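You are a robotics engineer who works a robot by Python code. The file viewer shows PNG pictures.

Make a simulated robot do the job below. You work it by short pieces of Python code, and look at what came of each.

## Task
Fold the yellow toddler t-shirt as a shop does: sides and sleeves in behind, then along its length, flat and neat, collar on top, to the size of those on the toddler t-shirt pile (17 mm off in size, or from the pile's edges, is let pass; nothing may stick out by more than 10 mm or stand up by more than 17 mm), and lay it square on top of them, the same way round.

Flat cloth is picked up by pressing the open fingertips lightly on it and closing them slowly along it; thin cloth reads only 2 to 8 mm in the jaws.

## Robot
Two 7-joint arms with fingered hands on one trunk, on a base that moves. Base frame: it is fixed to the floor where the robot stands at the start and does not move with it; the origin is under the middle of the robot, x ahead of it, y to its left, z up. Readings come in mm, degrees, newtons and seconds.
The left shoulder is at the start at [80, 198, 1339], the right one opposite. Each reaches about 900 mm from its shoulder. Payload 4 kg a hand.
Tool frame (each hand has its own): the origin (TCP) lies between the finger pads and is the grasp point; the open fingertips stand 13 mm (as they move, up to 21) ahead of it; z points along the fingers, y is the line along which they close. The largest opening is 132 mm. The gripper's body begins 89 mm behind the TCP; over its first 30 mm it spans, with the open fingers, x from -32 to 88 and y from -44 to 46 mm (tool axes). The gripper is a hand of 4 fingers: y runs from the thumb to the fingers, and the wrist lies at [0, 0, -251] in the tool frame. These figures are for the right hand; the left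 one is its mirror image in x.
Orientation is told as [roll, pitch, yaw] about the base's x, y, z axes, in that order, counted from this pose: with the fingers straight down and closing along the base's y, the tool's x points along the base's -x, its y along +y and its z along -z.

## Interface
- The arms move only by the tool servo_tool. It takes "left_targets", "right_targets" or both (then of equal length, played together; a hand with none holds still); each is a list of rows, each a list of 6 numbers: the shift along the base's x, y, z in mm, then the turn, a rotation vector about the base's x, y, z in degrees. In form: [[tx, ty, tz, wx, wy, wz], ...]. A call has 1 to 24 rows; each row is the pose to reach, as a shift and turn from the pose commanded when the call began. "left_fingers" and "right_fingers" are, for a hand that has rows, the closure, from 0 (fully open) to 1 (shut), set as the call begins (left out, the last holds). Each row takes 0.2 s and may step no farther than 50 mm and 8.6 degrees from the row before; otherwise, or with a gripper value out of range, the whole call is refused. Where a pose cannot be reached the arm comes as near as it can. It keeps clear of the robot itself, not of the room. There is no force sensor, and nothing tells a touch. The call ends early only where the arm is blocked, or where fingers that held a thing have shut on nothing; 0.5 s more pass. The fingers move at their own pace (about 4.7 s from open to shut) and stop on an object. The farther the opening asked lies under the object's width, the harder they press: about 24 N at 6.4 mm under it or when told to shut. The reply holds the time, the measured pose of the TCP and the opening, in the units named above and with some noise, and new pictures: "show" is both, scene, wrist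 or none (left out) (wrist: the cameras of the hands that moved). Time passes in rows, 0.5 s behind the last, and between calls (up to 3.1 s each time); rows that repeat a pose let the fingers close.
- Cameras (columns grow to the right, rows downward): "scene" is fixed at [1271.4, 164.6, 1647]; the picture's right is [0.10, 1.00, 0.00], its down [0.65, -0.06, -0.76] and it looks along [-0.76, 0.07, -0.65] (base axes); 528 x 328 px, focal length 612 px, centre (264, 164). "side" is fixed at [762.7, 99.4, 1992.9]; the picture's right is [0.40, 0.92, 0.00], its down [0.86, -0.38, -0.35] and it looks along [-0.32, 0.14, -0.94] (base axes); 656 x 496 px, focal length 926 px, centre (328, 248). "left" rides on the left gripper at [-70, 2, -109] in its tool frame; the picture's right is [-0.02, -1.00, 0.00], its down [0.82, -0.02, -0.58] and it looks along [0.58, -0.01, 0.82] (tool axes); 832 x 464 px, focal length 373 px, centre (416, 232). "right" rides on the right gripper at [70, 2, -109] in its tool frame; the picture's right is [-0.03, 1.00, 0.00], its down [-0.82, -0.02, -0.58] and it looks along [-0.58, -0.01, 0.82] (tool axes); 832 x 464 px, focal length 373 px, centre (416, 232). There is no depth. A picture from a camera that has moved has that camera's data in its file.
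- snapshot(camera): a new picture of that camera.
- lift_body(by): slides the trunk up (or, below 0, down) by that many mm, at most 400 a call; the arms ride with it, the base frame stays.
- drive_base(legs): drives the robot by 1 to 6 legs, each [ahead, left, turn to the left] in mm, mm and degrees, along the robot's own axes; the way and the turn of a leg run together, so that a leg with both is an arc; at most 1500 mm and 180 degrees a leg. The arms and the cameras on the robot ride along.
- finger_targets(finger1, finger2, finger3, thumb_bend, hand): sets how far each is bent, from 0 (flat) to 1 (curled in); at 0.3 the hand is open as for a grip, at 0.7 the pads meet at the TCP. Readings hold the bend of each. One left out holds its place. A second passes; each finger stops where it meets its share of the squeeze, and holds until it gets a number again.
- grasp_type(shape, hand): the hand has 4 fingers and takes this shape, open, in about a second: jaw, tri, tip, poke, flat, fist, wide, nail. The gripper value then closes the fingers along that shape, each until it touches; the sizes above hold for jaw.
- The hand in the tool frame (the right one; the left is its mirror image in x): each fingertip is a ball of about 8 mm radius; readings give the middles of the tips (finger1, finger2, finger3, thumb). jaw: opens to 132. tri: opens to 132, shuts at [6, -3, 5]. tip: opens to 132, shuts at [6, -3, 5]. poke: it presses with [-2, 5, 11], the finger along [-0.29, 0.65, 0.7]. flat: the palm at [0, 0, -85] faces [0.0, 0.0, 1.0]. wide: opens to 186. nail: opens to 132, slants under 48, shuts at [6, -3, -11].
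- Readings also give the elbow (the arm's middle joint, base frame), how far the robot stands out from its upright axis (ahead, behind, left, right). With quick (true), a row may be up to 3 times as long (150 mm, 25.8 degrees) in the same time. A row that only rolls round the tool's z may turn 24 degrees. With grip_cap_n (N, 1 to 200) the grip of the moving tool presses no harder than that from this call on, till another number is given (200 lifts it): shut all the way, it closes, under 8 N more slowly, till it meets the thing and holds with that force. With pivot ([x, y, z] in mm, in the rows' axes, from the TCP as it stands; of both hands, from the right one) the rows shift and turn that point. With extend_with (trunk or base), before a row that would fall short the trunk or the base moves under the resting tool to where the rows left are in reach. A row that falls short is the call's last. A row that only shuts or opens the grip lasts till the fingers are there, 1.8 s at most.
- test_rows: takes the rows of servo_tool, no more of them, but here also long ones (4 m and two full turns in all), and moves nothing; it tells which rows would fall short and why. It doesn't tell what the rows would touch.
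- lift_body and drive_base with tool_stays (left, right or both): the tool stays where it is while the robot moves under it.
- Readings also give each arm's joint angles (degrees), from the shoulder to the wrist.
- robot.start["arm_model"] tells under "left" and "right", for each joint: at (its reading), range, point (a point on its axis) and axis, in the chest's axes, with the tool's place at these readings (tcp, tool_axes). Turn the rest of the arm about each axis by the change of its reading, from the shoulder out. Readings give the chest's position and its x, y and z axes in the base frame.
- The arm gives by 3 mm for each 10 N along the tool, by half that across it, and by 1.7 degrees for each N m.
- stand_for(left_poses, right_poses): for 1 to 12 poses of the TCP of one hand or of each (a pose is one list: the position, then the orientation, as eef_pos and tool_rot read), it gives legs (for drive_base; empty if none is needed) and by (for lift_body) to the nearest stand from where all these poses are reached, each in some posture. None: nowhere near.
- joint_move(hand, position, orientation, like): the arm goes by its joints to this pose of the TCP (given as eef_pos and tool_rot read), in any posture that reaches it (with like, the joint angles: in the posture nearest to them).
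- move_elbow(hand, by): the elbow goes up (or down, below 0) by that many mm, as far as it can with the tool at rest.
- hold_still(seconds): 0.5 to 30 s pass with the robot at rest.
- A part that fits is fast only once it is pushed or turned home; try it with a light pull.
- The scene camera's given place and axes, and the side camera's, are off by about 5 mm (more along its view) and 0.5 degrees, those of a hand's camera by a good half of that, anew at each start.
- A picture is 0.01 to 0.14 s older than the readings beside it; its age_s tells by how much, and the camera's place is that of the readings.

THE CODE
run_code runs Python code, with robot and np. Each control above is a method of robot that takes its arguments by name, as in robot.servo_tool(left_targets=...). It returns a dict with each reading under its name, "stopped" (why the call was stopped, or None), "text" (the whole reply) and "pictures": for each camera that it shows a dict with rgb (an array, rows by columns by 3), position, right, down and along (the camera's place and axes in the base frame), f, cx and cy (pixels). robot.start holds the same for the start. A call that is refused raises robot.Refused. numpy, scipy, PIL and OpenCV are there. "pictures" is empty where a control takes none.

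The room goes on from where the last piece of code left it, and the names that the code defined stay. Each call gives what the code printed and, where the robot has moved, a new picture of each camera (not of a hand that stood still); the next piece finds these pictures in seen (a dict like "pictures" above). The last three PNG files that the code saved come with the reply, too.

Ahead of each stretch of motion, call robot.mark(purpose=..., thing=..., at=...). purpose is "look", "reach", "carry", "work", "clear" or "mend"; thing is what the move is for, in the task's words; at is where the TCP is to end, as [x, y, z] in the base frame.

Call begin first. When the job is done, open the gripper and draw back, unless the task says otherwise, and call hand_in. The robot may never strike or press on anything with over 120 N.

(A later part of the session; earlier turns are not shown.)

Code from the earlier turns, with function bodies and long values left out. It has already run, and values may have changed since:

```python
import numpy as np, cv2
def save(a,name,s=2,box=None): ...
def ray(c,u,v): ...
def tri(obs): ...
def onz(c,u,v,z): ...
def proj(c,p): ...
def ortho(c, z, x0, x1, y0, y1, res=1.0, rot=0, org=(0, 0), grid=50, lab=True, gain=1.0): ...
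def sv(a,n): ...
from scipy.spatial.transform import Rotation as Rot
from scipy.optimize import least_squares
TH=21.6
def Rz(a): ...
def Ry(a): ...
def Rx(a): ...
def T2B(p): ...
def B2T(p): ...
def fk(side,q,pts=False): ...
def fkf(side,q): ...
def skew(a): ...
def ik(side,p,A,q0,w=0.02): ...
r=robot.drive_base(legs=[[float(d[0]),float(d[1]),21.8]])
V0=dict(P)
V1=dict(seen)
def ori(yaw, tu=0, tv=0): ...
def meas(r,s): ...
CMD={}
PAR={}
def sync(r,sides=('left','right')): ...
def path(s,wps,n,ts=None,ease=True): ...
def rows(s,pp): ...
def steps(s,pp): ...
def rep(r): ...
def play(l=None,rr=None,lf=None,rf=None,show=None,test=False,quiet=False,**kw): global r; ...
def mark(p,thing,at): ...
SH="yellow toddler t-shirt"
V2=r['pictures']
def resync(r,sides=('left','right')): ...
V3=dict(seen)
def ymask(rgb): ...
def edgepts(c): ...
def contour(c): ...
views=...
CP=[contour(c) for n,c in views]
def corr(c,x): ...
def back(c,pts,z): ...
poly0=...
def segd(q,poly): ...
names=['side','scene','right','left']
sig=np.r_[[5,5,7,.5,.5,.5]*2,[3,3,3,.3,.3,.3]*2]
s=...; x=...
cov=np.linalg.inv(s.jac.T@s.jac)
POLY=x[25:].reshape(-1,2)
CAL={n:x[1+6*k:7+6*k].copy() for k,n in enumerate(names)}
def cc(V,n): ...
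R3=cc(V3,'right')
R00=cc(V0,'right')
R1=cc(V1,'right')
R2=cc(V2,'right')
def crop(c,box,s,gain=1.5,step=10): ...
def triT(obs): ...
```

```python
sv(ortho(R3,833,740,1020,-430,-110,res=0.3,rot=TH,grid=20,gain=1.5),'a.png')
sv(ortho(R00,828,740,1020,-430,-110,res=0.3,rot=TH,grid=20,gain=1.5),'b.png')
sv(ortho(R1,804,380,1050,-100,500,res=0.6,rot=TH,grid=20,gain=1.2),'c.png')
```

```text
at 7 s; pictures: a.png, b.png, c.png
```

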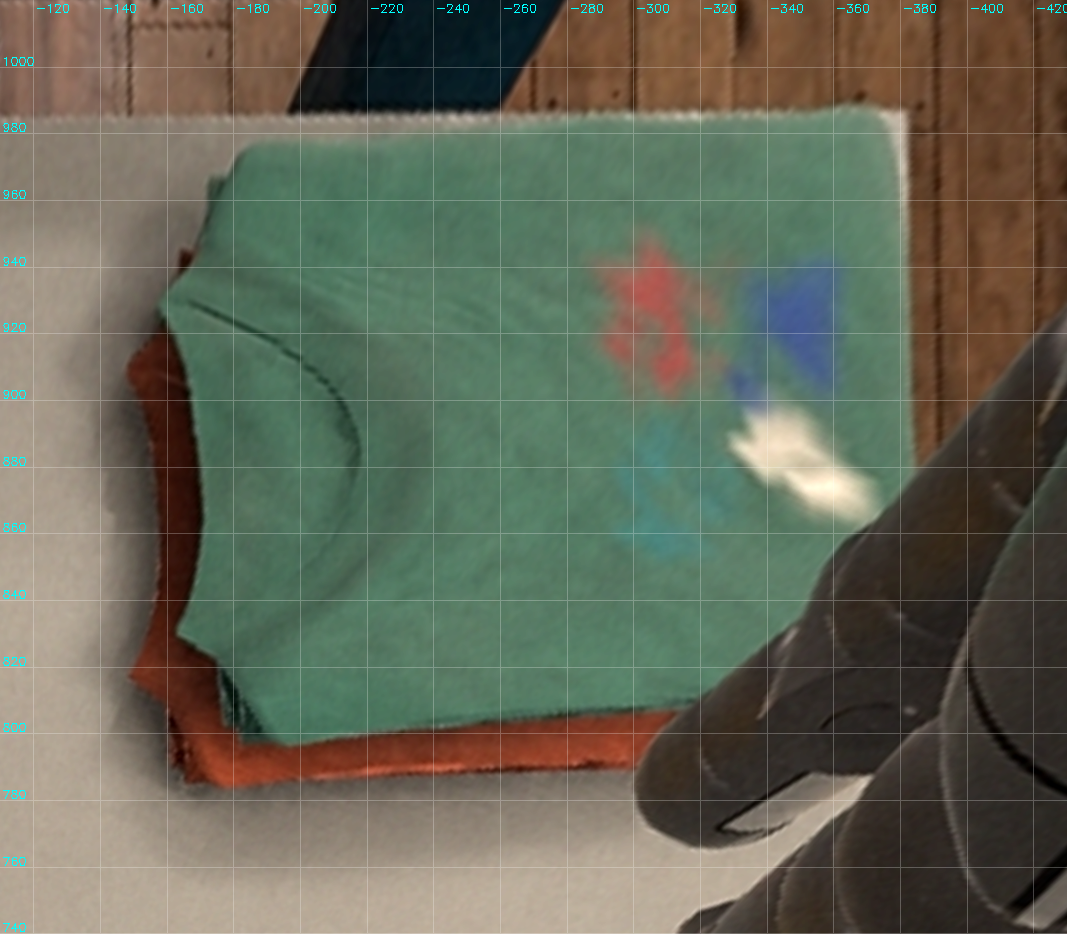

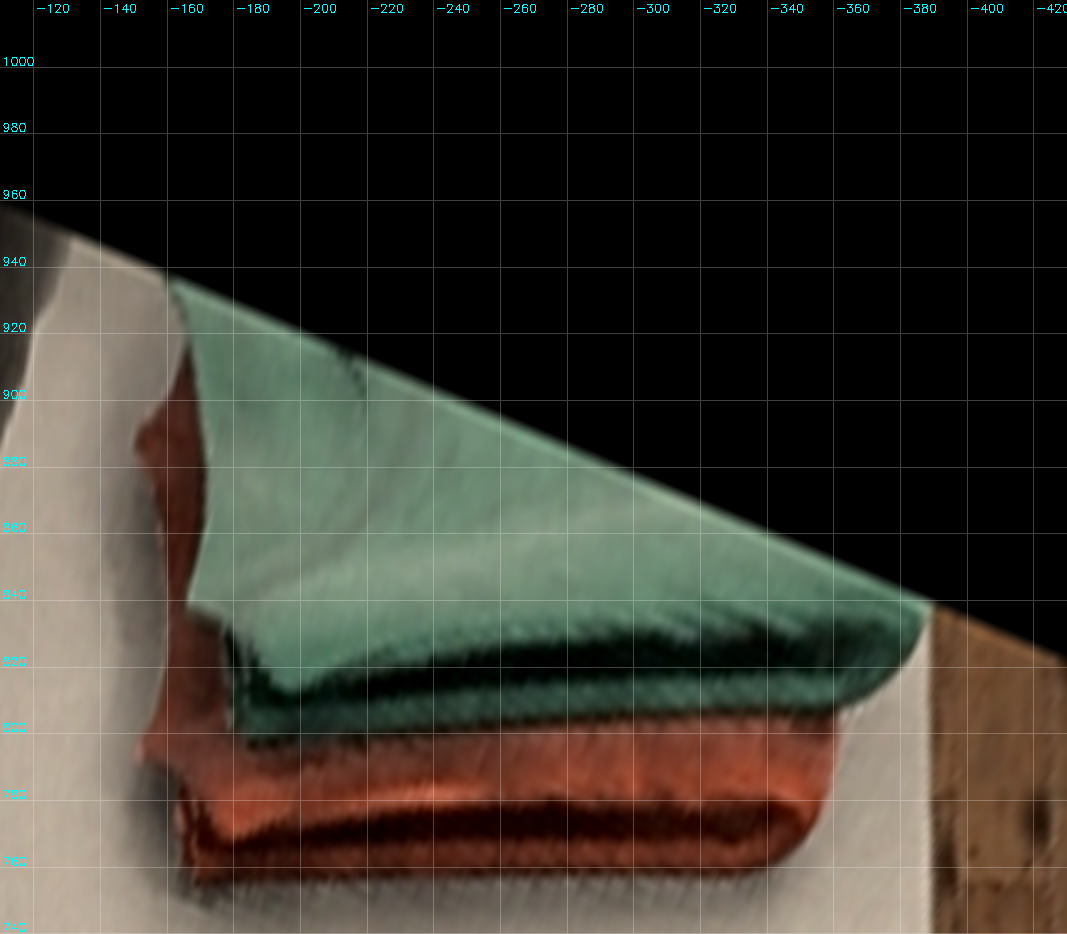

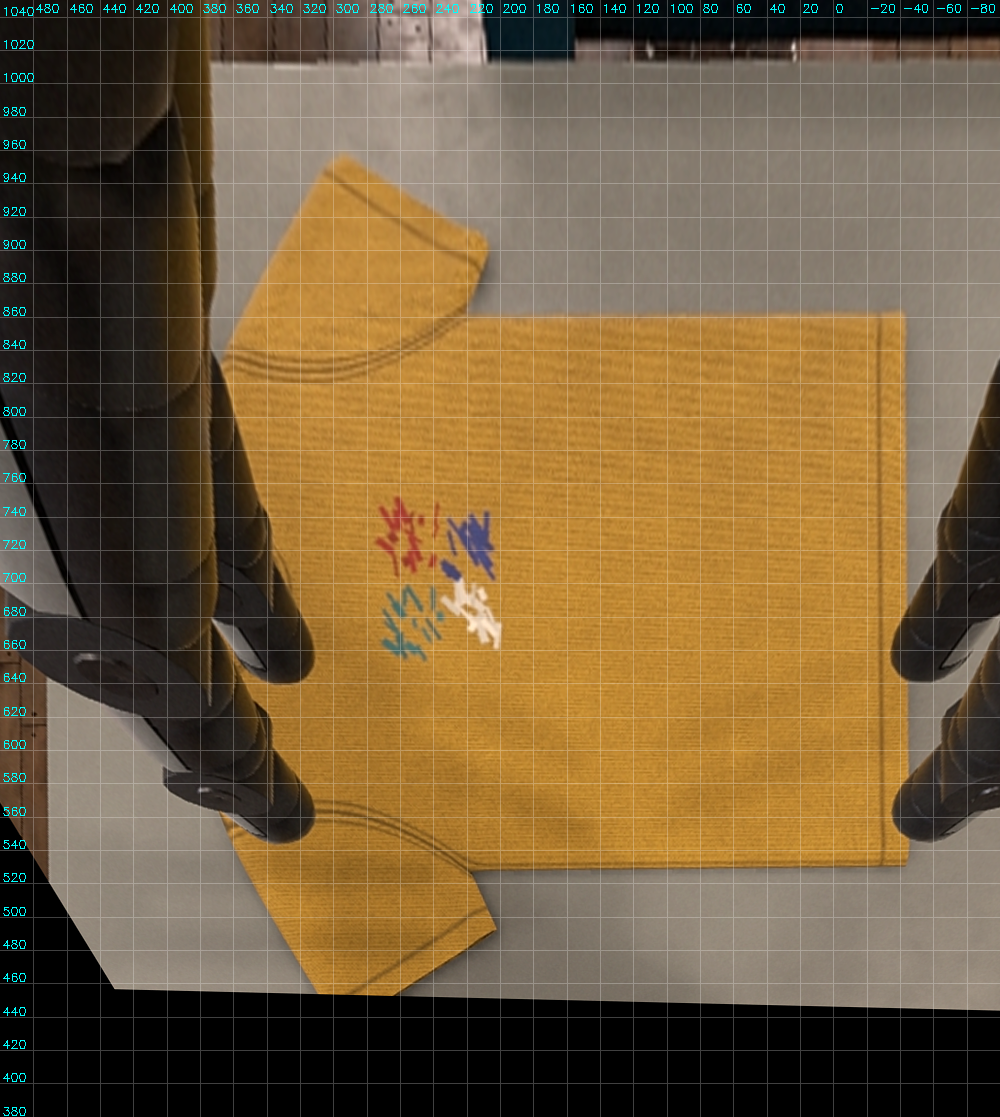

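```python
def ok(l=None,rr=None,verbose=False):
    a={}
    for s,pp in(('left',l),('right',rr)):
        if pp is not None:
            a[s+'_targets']=rows(s,np.array(pp,float));st=steps(s,np.array(pp,float))
            if st[0]>50 or st[1]>8.6: print('step too big',s,st);return False
    t=robot.test_rows(**a)['text']
    if verbose or 'short' in t.split('fingertips')[0] and 'would fall short' in t: print(t.split('left fingertips')[0])
    return 'would fall short' not in t
def go(l=None,rr=None,**kw):
    assert ok(l,rr),'not reachable'
    return play(l,rr,**kw)
def tipz(r,s):
    ft=np.array(r[s+'_fingertips']);return round(r[s+'_opening'],1),round(ft[:,2].mean(),1)
mark('reach',SH,[786,-15,824])
lp=path('left',[[750,390,915,-78]],7);rp=path('right',[[765,-60,985,-62]],7)
go(lp,rp,show='wrist',lf=0.3);V4=r['pictures'];print(tipz(r,'left'))
lp=path('left',[[786,346,845,-90]],11);rp=path('right',[[782,-25,900,-85],[786,-15,845,-90]],11)
go(lp,rp,lf=0.66,rf=0.66);print(tipz(r,'left'),tipz(r,'right'))
sv(ortho(cc(V4,'right'),834,740,1020,-430,-110,res=0.3,rot=TH,grid=20,gain=1.5),'a.png')
```

```text
t 9.3 stopped None chest z 1335.8
left [749.8 390.6 914.9] err [-0.2  0.6 -0.1] aerr [-0.2 -0.4 -0.2] open 91.1 q [   7.    7.   56.   43.   49. -132.   54.]
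   tips y [ 54.2  53.7 -53.8 -54.3] z [5.1 5.3 4.7 5.3] lowest [902.2 901.8 901.8 901.4] bend [0.42, 0.42, 0.42, 0.43]
right [764.5 -59.3 985.3] err [-0.5  0.7  0.3] aerr [-0.4  0.   0.2] open 131.9 q [ -0.  12.  59.  42. 119. 148.  92.]
   tips y [ 74.1  74.7 -74.  -73.5] z [4.9 3.9 4.8 4.7] lowest [972.  973.2 972.9 972.8] bend [0.3, 0.3, 0.3, 0.3]
(91.1, np.float64(5.1))
t 12.4 stopped None chest z 1335.1
left [786.1 346.7 844.7] err [ 0.1  0.7 -0.3] aerr [ 0.2 -0.1 -0.2] open 44.7 q [   1.   21.   33.   41.   39. -116.   37.]
   tips y [ 30.   30.1 -30.1 -29.6] z [5.9 5.2 5.2 4.9] lowest [830.8 831.6 831.5 831.7] bend [0.57, 0.57, 0.57, 0.56]
right [785.6 -14.  845.3] err [-0.4  1.   0.3] aerr [-0.4  0.1  0.2] open 44.1 q [ -6.  23.  28.  45. 140. 118. 145.]
   tips y [ 30.8  31.  -30.1 -30.3] z [5.4 5.4 4.9 4.5] lowest [831.7 832.  832.6 832.7] bend [0.56, 0.56, 0.56, 0.57]
(44.7, np.float64(5.3)) (44.1, np.float64(5.1))
at 12 s; pictures: scene, right, left, side, a.png
```

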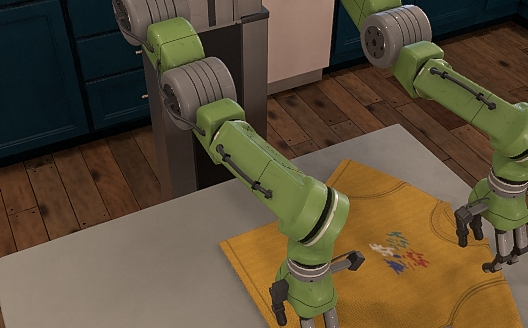

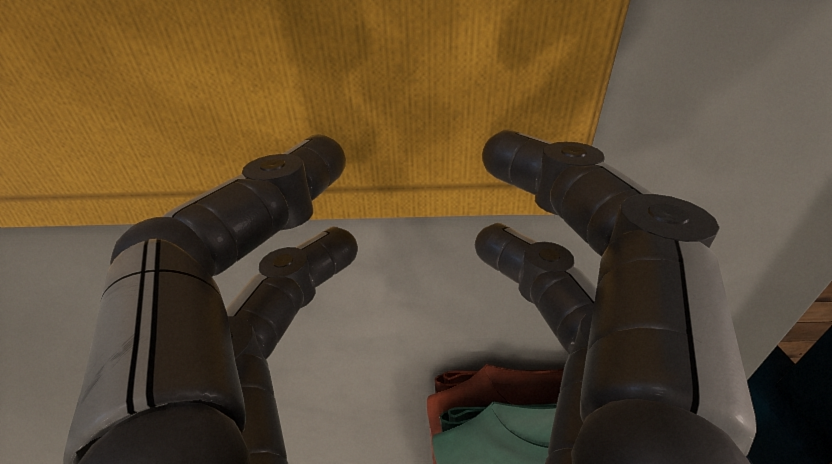

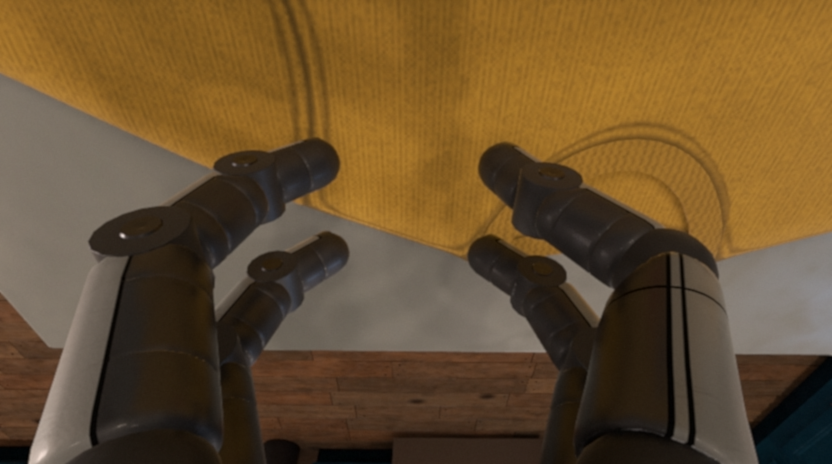

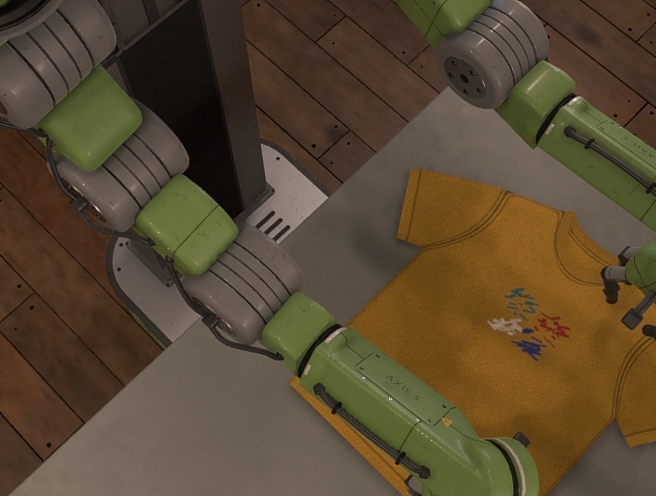

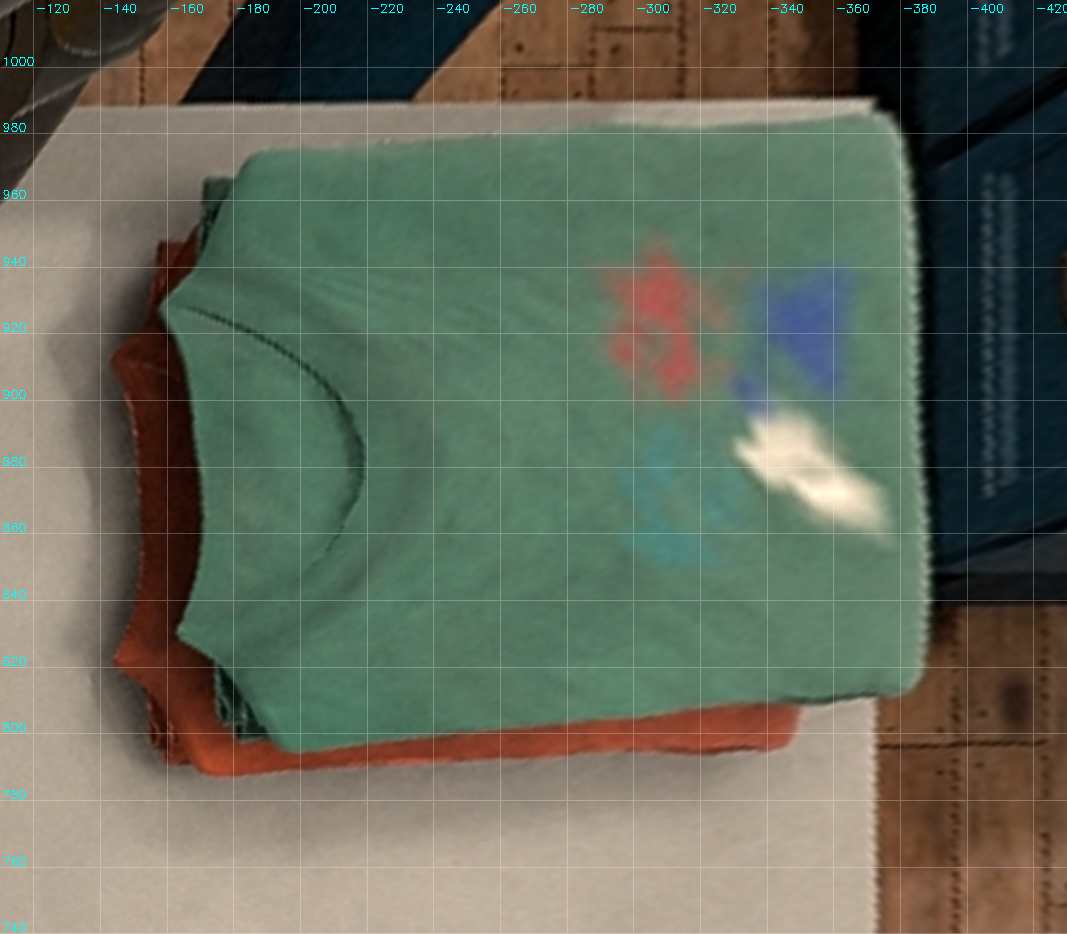

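```python
V5=dict(seen)
views+= [('right',V4['right']),('left',V4['left']),('right',V5['right']),('left',V5['left'])]
CP=[contour(c) for n,c in views]
poly0=np.array([[640,403],[629,393],[590,380],[555,365],[500,338],[432,295],[491.5,202],[528.6,219],[531,-44.5],[862,-42],[860.5,222],[900,206],[961,299],[892,340],[836,367],[800,381],[762,394],[751,403]],float)
x=np.r_[x[:25],poly0.ravel()]
for it,thr in enumerate([5,3,2,1.5]):
    sel=[]
    for (n,c),pts in zip(views,CP):
        k=names.index(n);q=back(corr(c,x[1+6*k:7+6*k]),pts,x[0])[:,:2];nn,d,i=segd(q,x[25:].reshape(-1,2));sel.append(d<thr)
    def f(x):
        o=[x[1:25]/sig,(x[25:]-poly0.ravel())/10]
        for (n,c),pts,s_ in zip(views,CP,sel):
            k=names.index(n);q=back(corr(c,x[1+6*k:7+6*k]),pts[s_],x[0])[:,:2];o.append(segd(q,x[25:].reshape(-1,2))[0]/2.0)
        return np.concatenate(o)
    s=least_squares(f,x,loss='soft_l1');x=s.x
    print(x[0],[int(a.sum()) for a in sel],np.std(s.fun[60:])*2)
print(np.round(x[1:25].reshape(4,6),2).tolist());POLY=x[25:].reshape(-1,2);print(POLY.round(1).tolist())
CAL={n:x[1+6*k:7+6*k].copy() for k,n in enumerate(names)};ZS=x[0]
# check the hand cameras against their own fingertips
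def tipsB(r,s):
    p,A=meas(r,s);return np.array([T2B(p+A@np.array(t)) for t in r[s+'_fingertips']])
ims=[]
for s_ in('right','left'):
    c=cc(V5,s_);im=np.clip(c['rgb']*1.6,0,255).astype(np.uint8);im=cv2.resize(im,None,fx=3,fy=3,interpolation=cv2.INTER_CUBIC)
    for t in tipsB(r,s_):
        u,v=proj(c,t);rad=8*c['f']/((t-c['position'])@c['along']);cv2.circle(im,(int(u*3),int(v*3)),int(rad*3),(0,255,0),1)
    ims.append(im[330:900,700:1800])
sv(np.vstack(ims),'a.png')
sv(ortho(cc(V5,'left'),ZS,660,900,280,430,res=0.25,rot=TH,grid=10,gain=1.3),'b.png')
```

```text
803.976542994297 [225, 146, 112, 384, 348, 179, 186, 111, 95, 107, 108, 141, 199, 175] 0.8504868070275551
804.2527345689192 [224, 145, 107, 376, 343, 177, 185, 111, 94, 105, 108, 138, 186, 170] 0.6125274496722398
804.5849360640467 [216, 143, 103, 370, 341, 175, 184, 109, 92, 104, 108, 137, 179, 168] 0.5227761487026374
804.5879501211905 [211, 140, 93, 363, 337, 168, 181, 108, 92, 103, 108, 136, 178, 167] 0.4597042201481633
[[-2.4, -0.9, -3.56, 0.12, 0.05, -0.37], [-1.87, -8.49, 0.91, -0.6, 0.05, -0.35], [-0.66, -0.76, 0.27, -0.47, 0.19, 0.2], [6.76, -1.06, -0.58, -0.03, -0.57, -0.1]]
[[636.7, 405.9], [626.8, 394.7], [590.1, 379.8], [537.9, 358.4], [501.3, 338.8], [429.1, 294.5], [489.8, 201.5], [526.8, 218.6], [528.9, -44.0], [860.2, -42.0], [858.9, 221.5], [898.7, 206.1], [961.0, 298.8], [889.2, 339.7], [843.6, 362.7], [799.7, 379.6], [755.3, 396.4], [750.5, 402.6]]
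at 12 s; pictures: a.png, b.png
```

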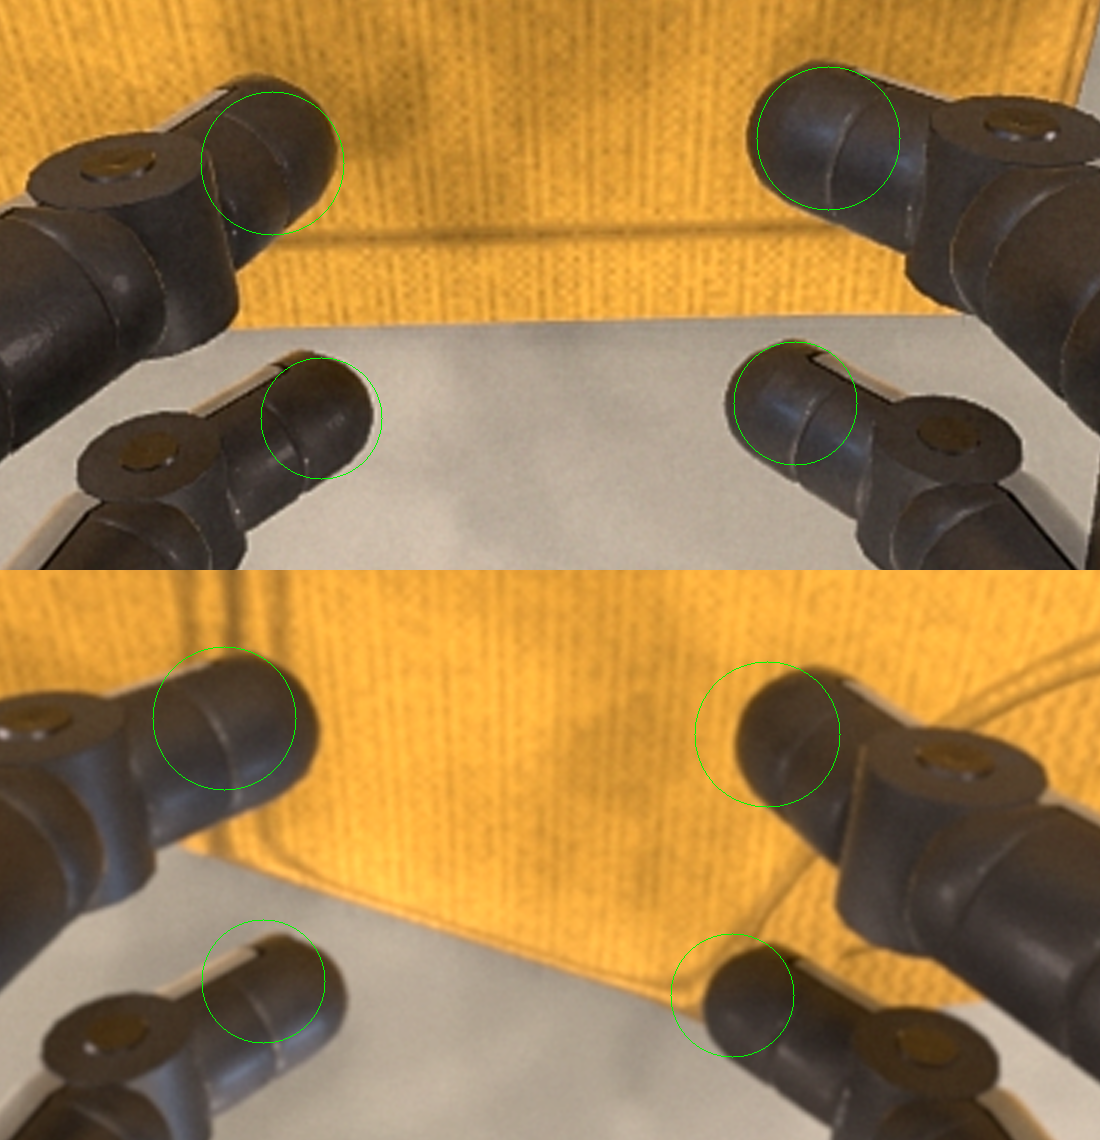

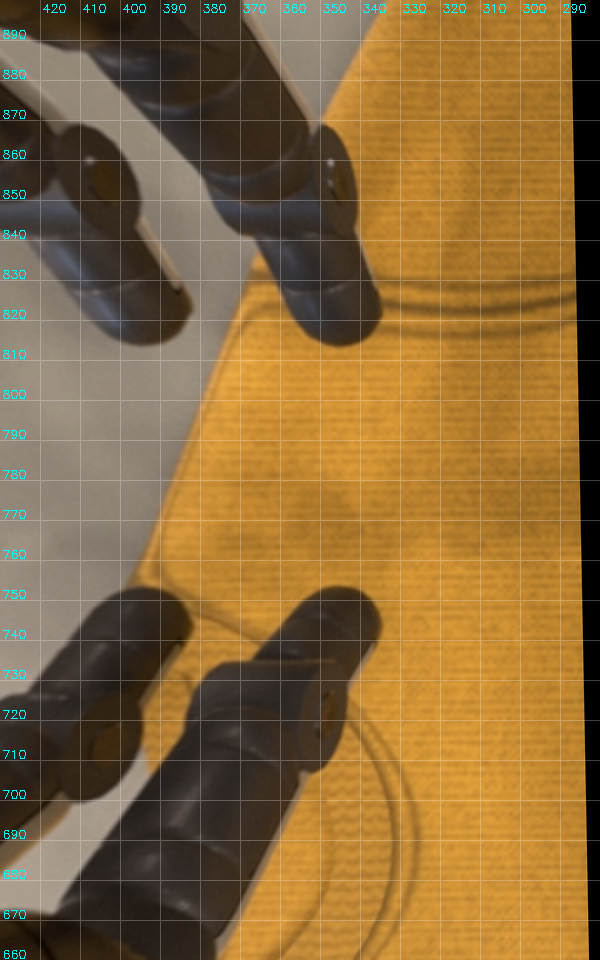

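```python
def both(wps,vl,vr,yl=-90,yr=-90):
    return [[u,vl,z,yl,t,0] for u,z,t in wps],[[u,vr,z,yr,t,0] for u,z,t in wps]
wp=[(785,816,0),(785,880,8),(785,1000,25),(795,1100,38),(805,1175,48),(790,1140,45),(700,1040,40),(600,935,33),(500,840,27),(470,820,25)]
l,rr=both(wp,346,-15)
print(robot.test_rows(left_targets=rows('left',np.array(l,float)),right_targets=rows('right',np.array(rr,float)))['text'])
mark('reach',SH,[785,-15,815])
go(path('left',[[785,346,819,-90]],4),path('right',[[785.5,-15.5,819,-90]],4))
for z in (817,815):
    play([[785,346,z,-90,0,0]],[[785.5,-15.5,z,-90,0,0]])
```

```text
left hand would fall short: row 9, 10 (row 9: the arm would meet the robot's body; short by 11.0 mm and 1.0 degrees; no clear posture reaches the last pose from here; it does with the base 100.0 mm ahead and 0.0 to the left; it does with the tool turned by [-6.0, 14.0, 0.0] degrees about the base axes; with extend_with the robot looks for a place from which the rows are in reach)
right hand would fall short: row 9, 10 (row 9: joint 7 at its end (1 is at the shoulder); short by 11.0 mm and 0.0 degrees; another posture of the arm reaches the last pose; with extend_with the robot looks for a place from which the rows are in reach)
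left fingertips at the last pose, as now bent (base frame): [[343.0, 489.0, 828.0], [330.0, 522.0, 828.0], [280.0, 503.0, 803.0], [293.0, 469.0, 803.0]]
right fingertips at the last pose, as now bent (base frame): [[463.0, 187.0, 829.0], [476.0, 154.0, 829.0], [425.0, 133.0, 803.0], [412.0, 167.0, 803.0]]
t 13.6 stopped None chest z 1335.1
left [785.2 346.4 818.8] err [ 0.2  0.4 -0.2] aerr [ 0.2 -0.  -0.2] open 44.7 q [   1.   22.   29.   40.   36. -111.   34.]
   tips y [ 30.   30.1 -30.1 -29.6] z [5.9 5.2 5.2 4.9] lowest [804.8 805.7 805.7 805.8] bend [0.57, 0.57, 0.57, 0.56]
right [784.8 -15.4 819.3] err [-0.7  0.1  0.3] aerr [-0.3  0.1  0.2] open 44.1 q [ -5.  24.  24.  44. 143. 113. 148.]
   tips y [ 30.8  31.  -30.1 -30.3] z [5.4 5.4 4.9 4.5] lowest [805.8 805.9 806.5 806.8] bend [0.56, 0.56, 0.56, 0.57]
t 14.1 stopped None chest z 1335.1
left [785.  346.  816.9] err [ 0.   0.  -0.1] aerr [ 0.2 -0.1 -0.2] open 44.7 q [   1.   22.   29.   40.   36. -110.   34.]
   tips y [ 30.   30.1 -30.1 -29.6] z [5.9 5.2 5.2 4.9] lowest [803.  803.8 803.7 803.9] bend [0.57, 0.57, 0.57, 0.56]
right [784.8 -15.6 817.6] err [-0.7 -0.1  0.6] aerr [-0.3  0.1  0.2] open 44.1 q [ -5.  24.  24.  44. 143. 112. 148.]
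   tips y [ 30.8  30.3 -30.1 -30.3] z [5.4 5.2 4.9 4.5] lowest [804.1 804.4 804.8 805.1] bend [0.56, 0.56, 0.56, 0.57]
t 15.0 stopped None chest z 1335.2
left [785.2 346.5 815.9] err [0.2 0.5 0.9] aerr [ 0.2 -0.1 -0.2] open 44.9 q [   1.   22.   28.   40.   35. -110.   34.]
   tips y [ 30.   30.1 -30.1 -29.6] z [5.9 5.2 5.2 4.9] lowest [802.  802.8 802.7 802.9] bend [0.57, 0.57, 0.56, 0.56]
right [785.1 -15.4 816.4] err [-0.4  0.1  1.4] aerr [-0.3 -0.   0.2] open 44.3 q [ -5.  25.  23.  44. 143. 112. 149.]
   tips y [ 29.3  30.3 -30.1 -30.3] z [5.3 5.2 4.9 4.5] lowest [803.  803.3 803.6 803.8] bend [0.56, 0.56, 0.56, 0.57]
at 15 s; pictures: scene, right, left, side
```

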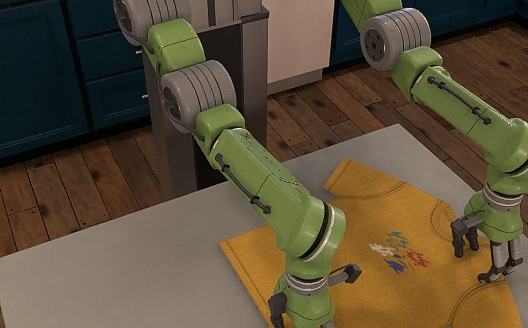

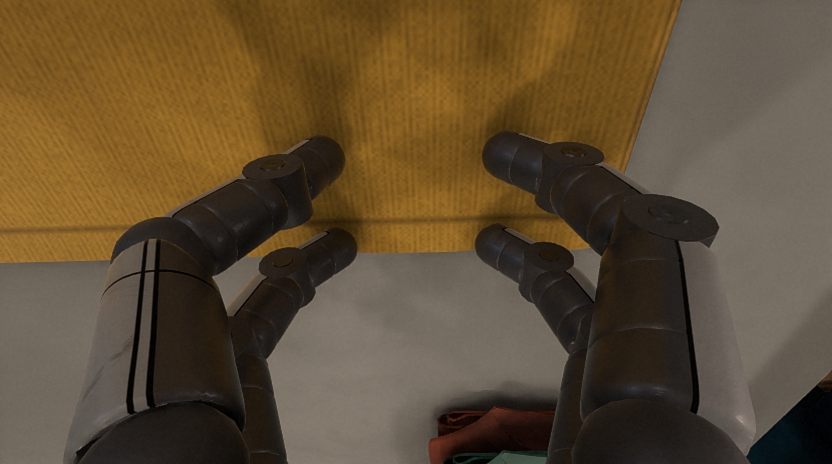

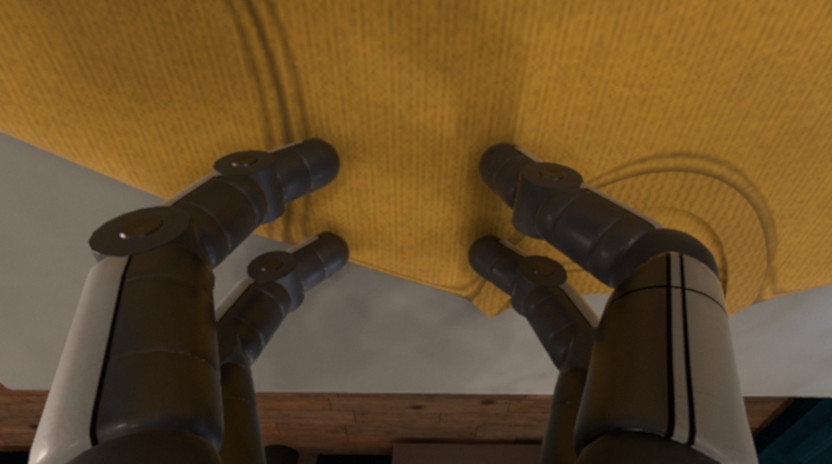

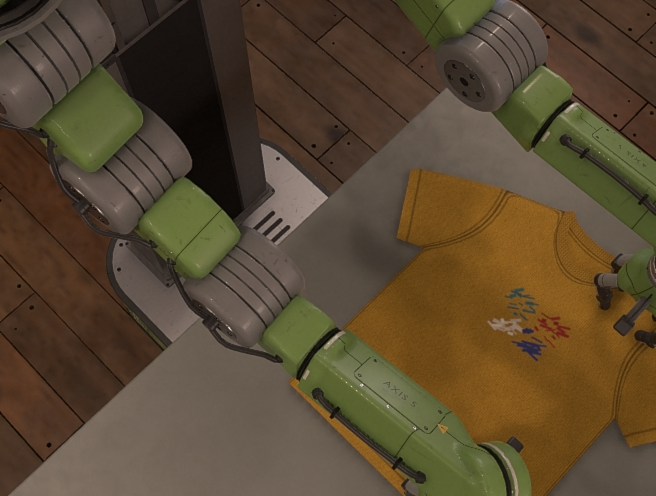

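```python
mark('work',SH,[785,-15,814])
play([[785,346,814.3,-90,0,0]]*9,[[785.5,-15.5,814.5,-90,0,0]]*9,lf=1,rf=1,show='wrist')
sv(crop(r['pictures']['right'],(290,90,550,330),4,1.4,20),'a.png');sv(crop(r['pictures']['left'],(290,90,550,330),4,1.4,20),'b.png')
```

```text
t 19.3 stopped None chest z 1335.2
left [785.3 346.1 816.5] err [0.3 0.1 2.2] aerr [ 0.2 -0.2 -0.2] open 0.0 q [   1.   22.   28.   40.   35. -110.   34.]
   tips y [ 7.7  7.2 -9.8 -8. ] z [5.7 6.2 5.9 6.6] lowest [802.8 802.4 802.6 801.8] bend [0.7, 0.7, 0.69, 0.7]
right [785.1 -15.3 817.8] err [-0.4  0.2  3.3] aerr [-0.3 -0.1  0.2] open 0.0 q [ -5.  25.  23.  44. 143. 112. 149.]
   tips y [11.   7.6 -8.2 -4.3] z [6.  6.4 6.3 6.3] lowest [803.7 803.5 803.6 803.4] bend [0.68, 0.7, 0.7, 0.7]
at 19 s; pictures: scene, right, left, side, a.png, b.png
```

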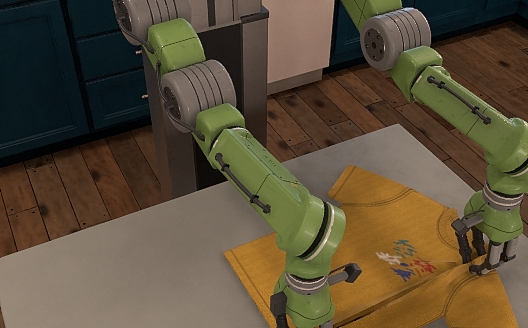

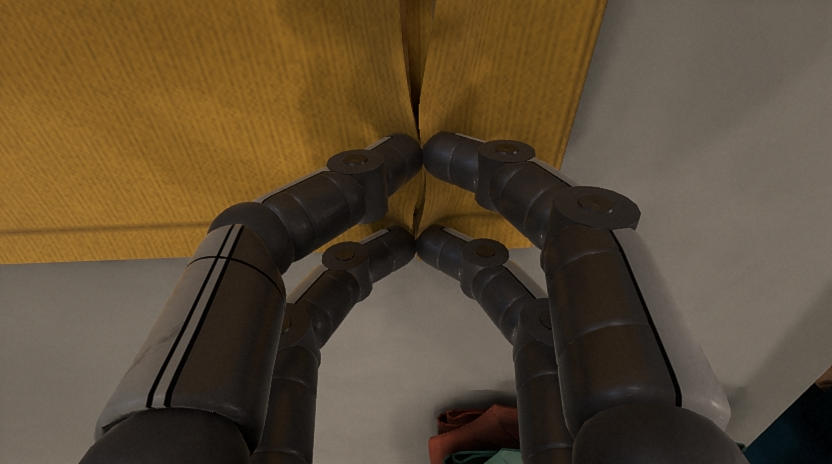

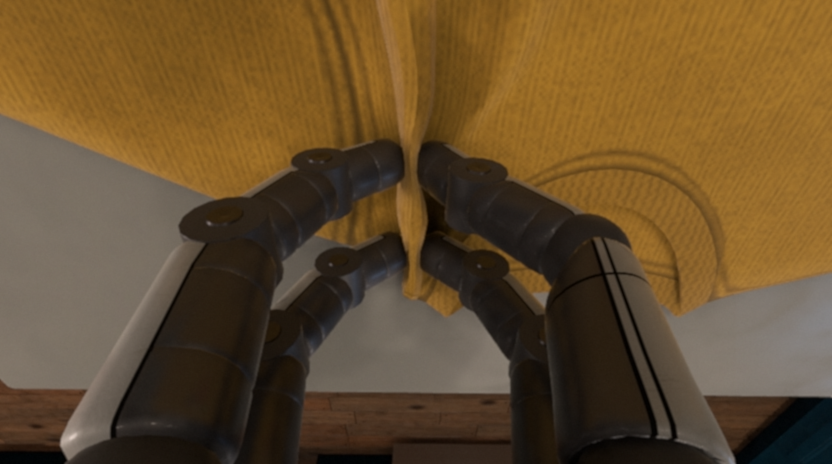

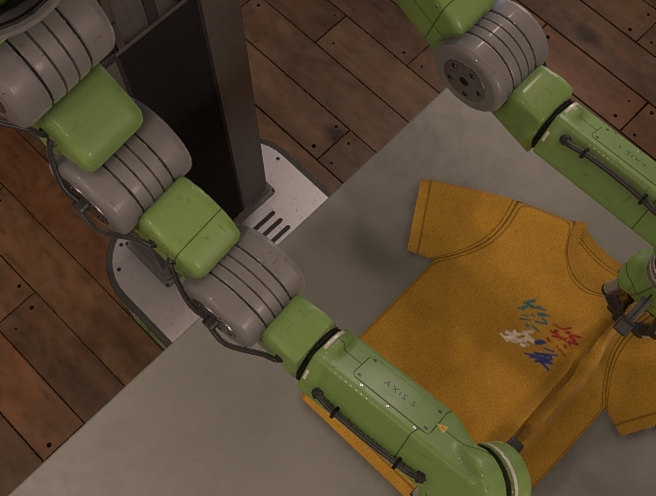

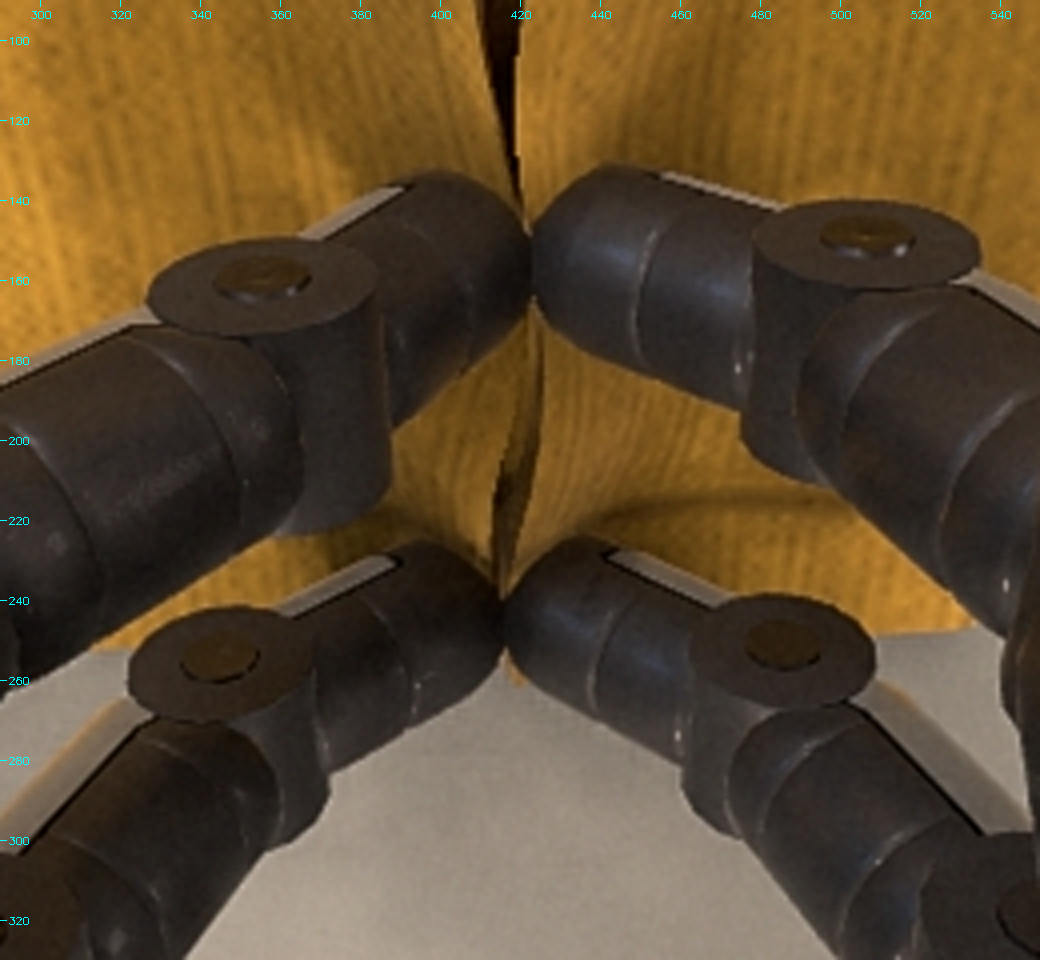

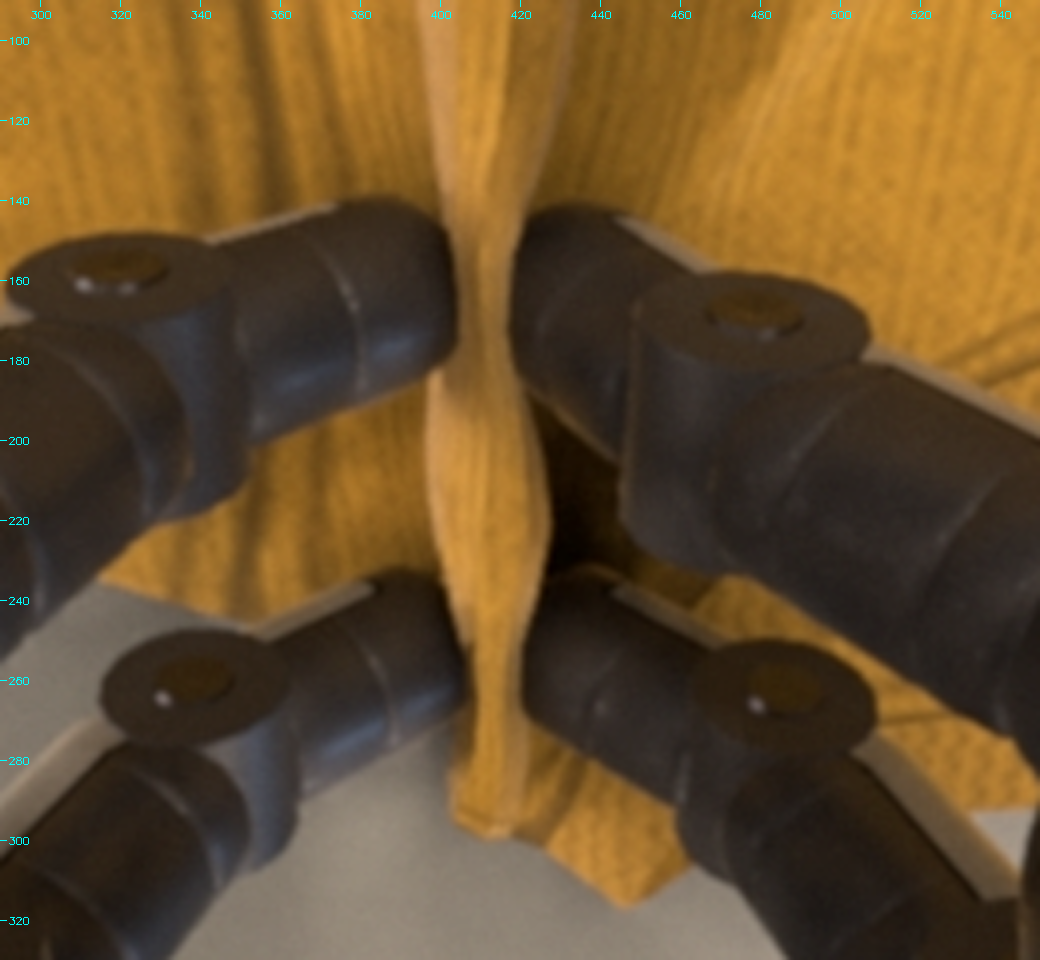

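```python
mark('work',SH,[785,-15,838])
play(path('left',[[785,346,838,-90]],4),path('right',[[785.5,-15.5,838,-90]],4),show='wrist')
sv(crop(r['pictures']['right'],(290,90,550,330),4,1.4,20),'a.png');sv(crop(r['pictures']['left'],(290,90,550,330),4,1.4,20),'b.png')
```

```text
t 20.6 stopped None chest z 1335.1
left [784.7 347.1 837.6] err [-0.3  1.1 -0.4] aerr [ 0.2 -0.1 -0.2] open 0.0 q [   2.   20.   33.   41.   38. -115.   36.]
   tips y [ 7.7  7.2 -9.8 -8. ] z [5.7 6.2 5.9 6.6] lowest [823.9 823.5 823.7 822.9] bend [0.7, 0.7, 0.69, 0.7]
right [785.2 -14.8 838.6] err [-0.3  0.7  0.6] aerr [-0.4 -0.   0.2] open 0.0 q [ -5.  23.  27.  45. 140. 117. 146.]
   tips y [11.   7.6 -8.2 -4.3] z [6.  6.4 6.3 6.3] lowest [824.5 824.3 824.4 824.2] bend [0.68, 0.7, 0.7, 0.7]
at 21 s; pictures: scene, right, left, side, a.png, b.png
```

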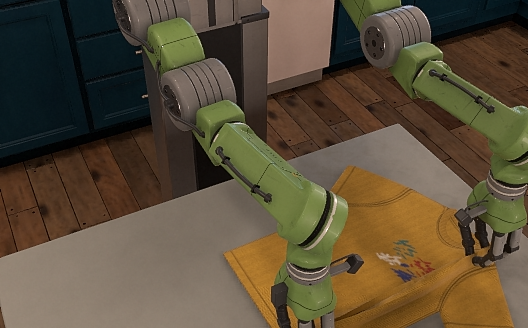

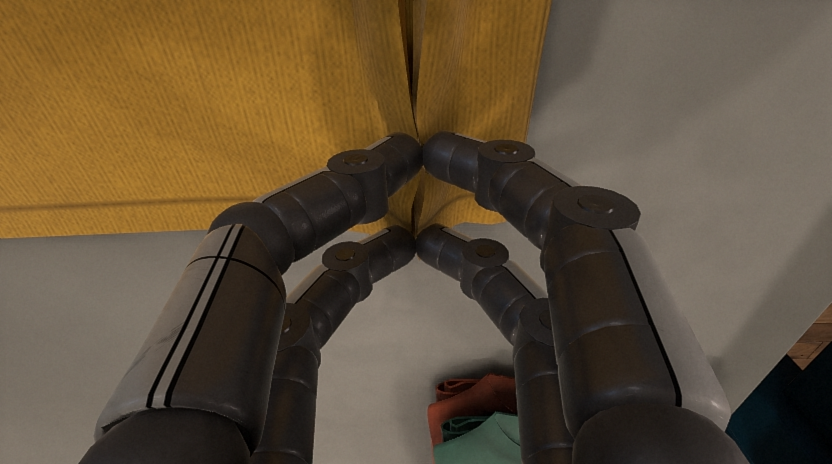

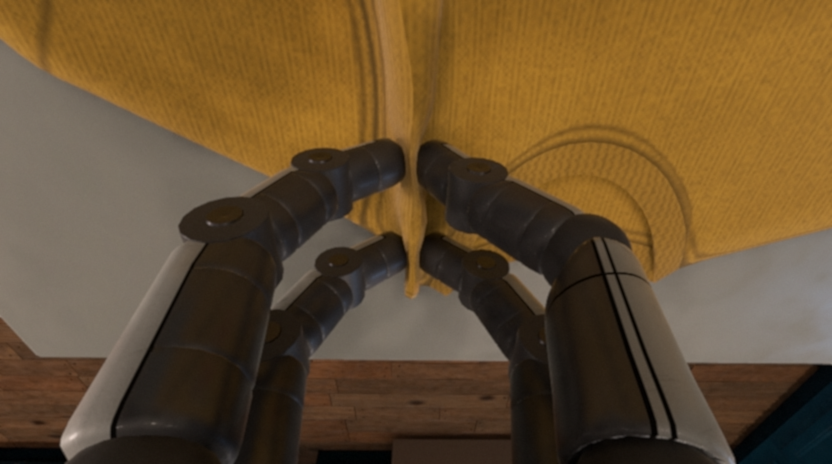

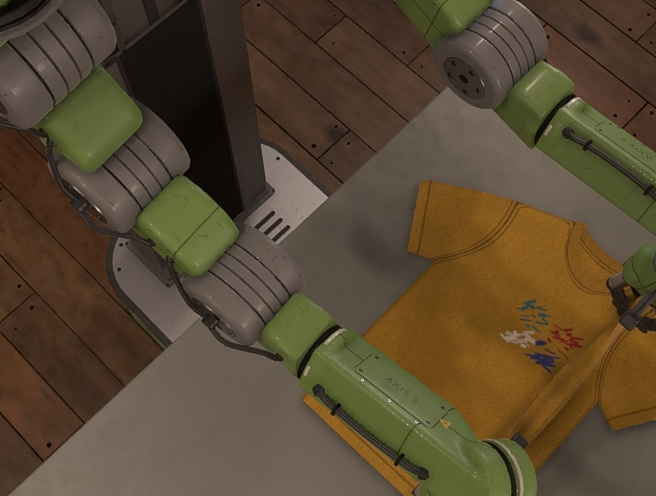

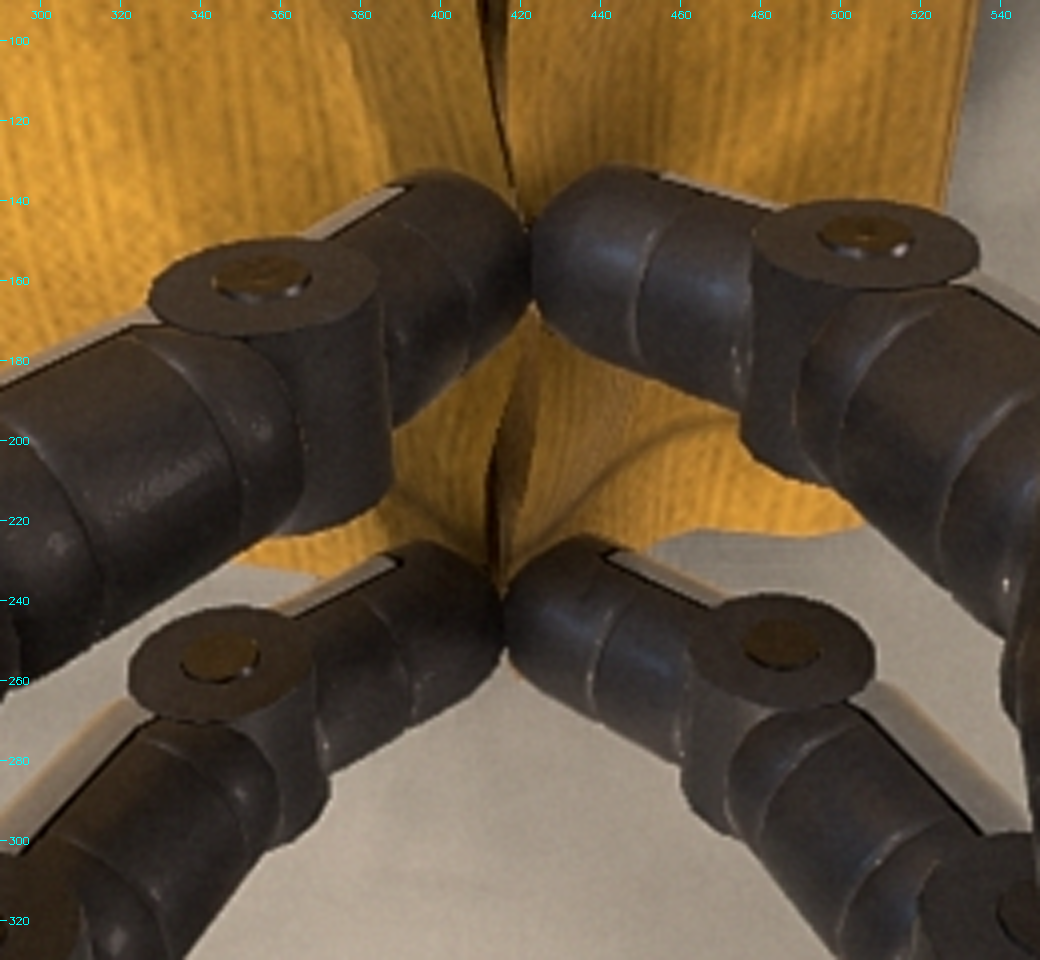

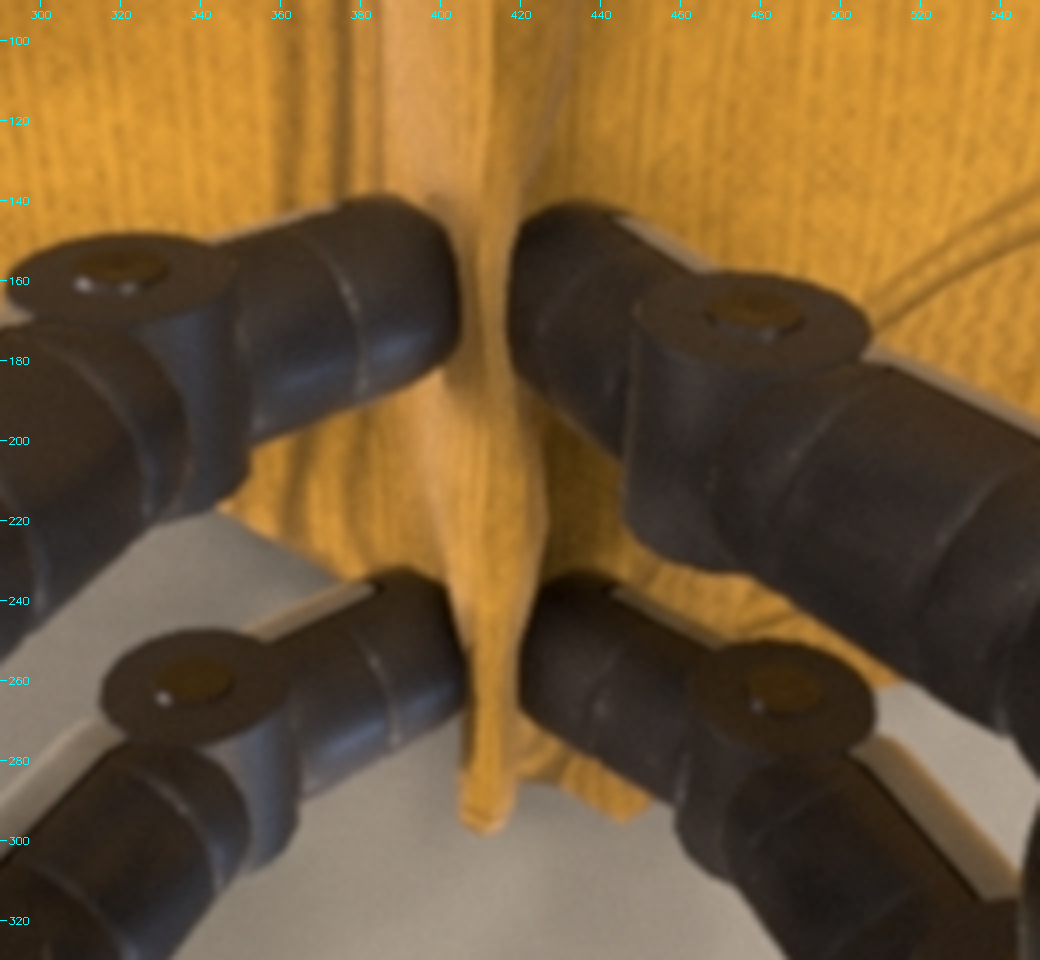

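```python
mark('mend',SH,[785,-15,815])
play(None,path('right',[[785.5,-15.5,815.3,-90]],3),quiet=True)
play(None,[[785.5,-15.5,815.3,-90,0,0]],rf=0.66,show='wrist')
```

```text
t 23.1 stopped None chest z 1335.1
left [784.7 346.7 837.6] err [-0.3  0.7 -0.4] aerr [ 0.2 -0.1 -0.2] open 0.0 q [   1.   20.   33.   41.   38. -115.   36.]
   tips y [ 7.7  7.2 -9.8 -8. ] z [5.7 6.2 5.9 6.6] lowest [823.9 823.5 823.7 822.9] bend [0.7, 0.7, 0.69, 0.7]
right [785.  -15.3 816. ] err [-0.5  0.2  0.7] aerr [-0.4  0.1  0.2] open 32.1 q [ -5.  25.  23.  44. 143. 112. 149.]
   tips y [ 13.   13.3 -12.4 -20.5] z [0.1 0.5 0.2 1.8] lowest [807.8 807.6 808.  806.1] bend [0.69, 0.68, 0.68, 0.6]
at 23 s; pictures: scene, right, side
```

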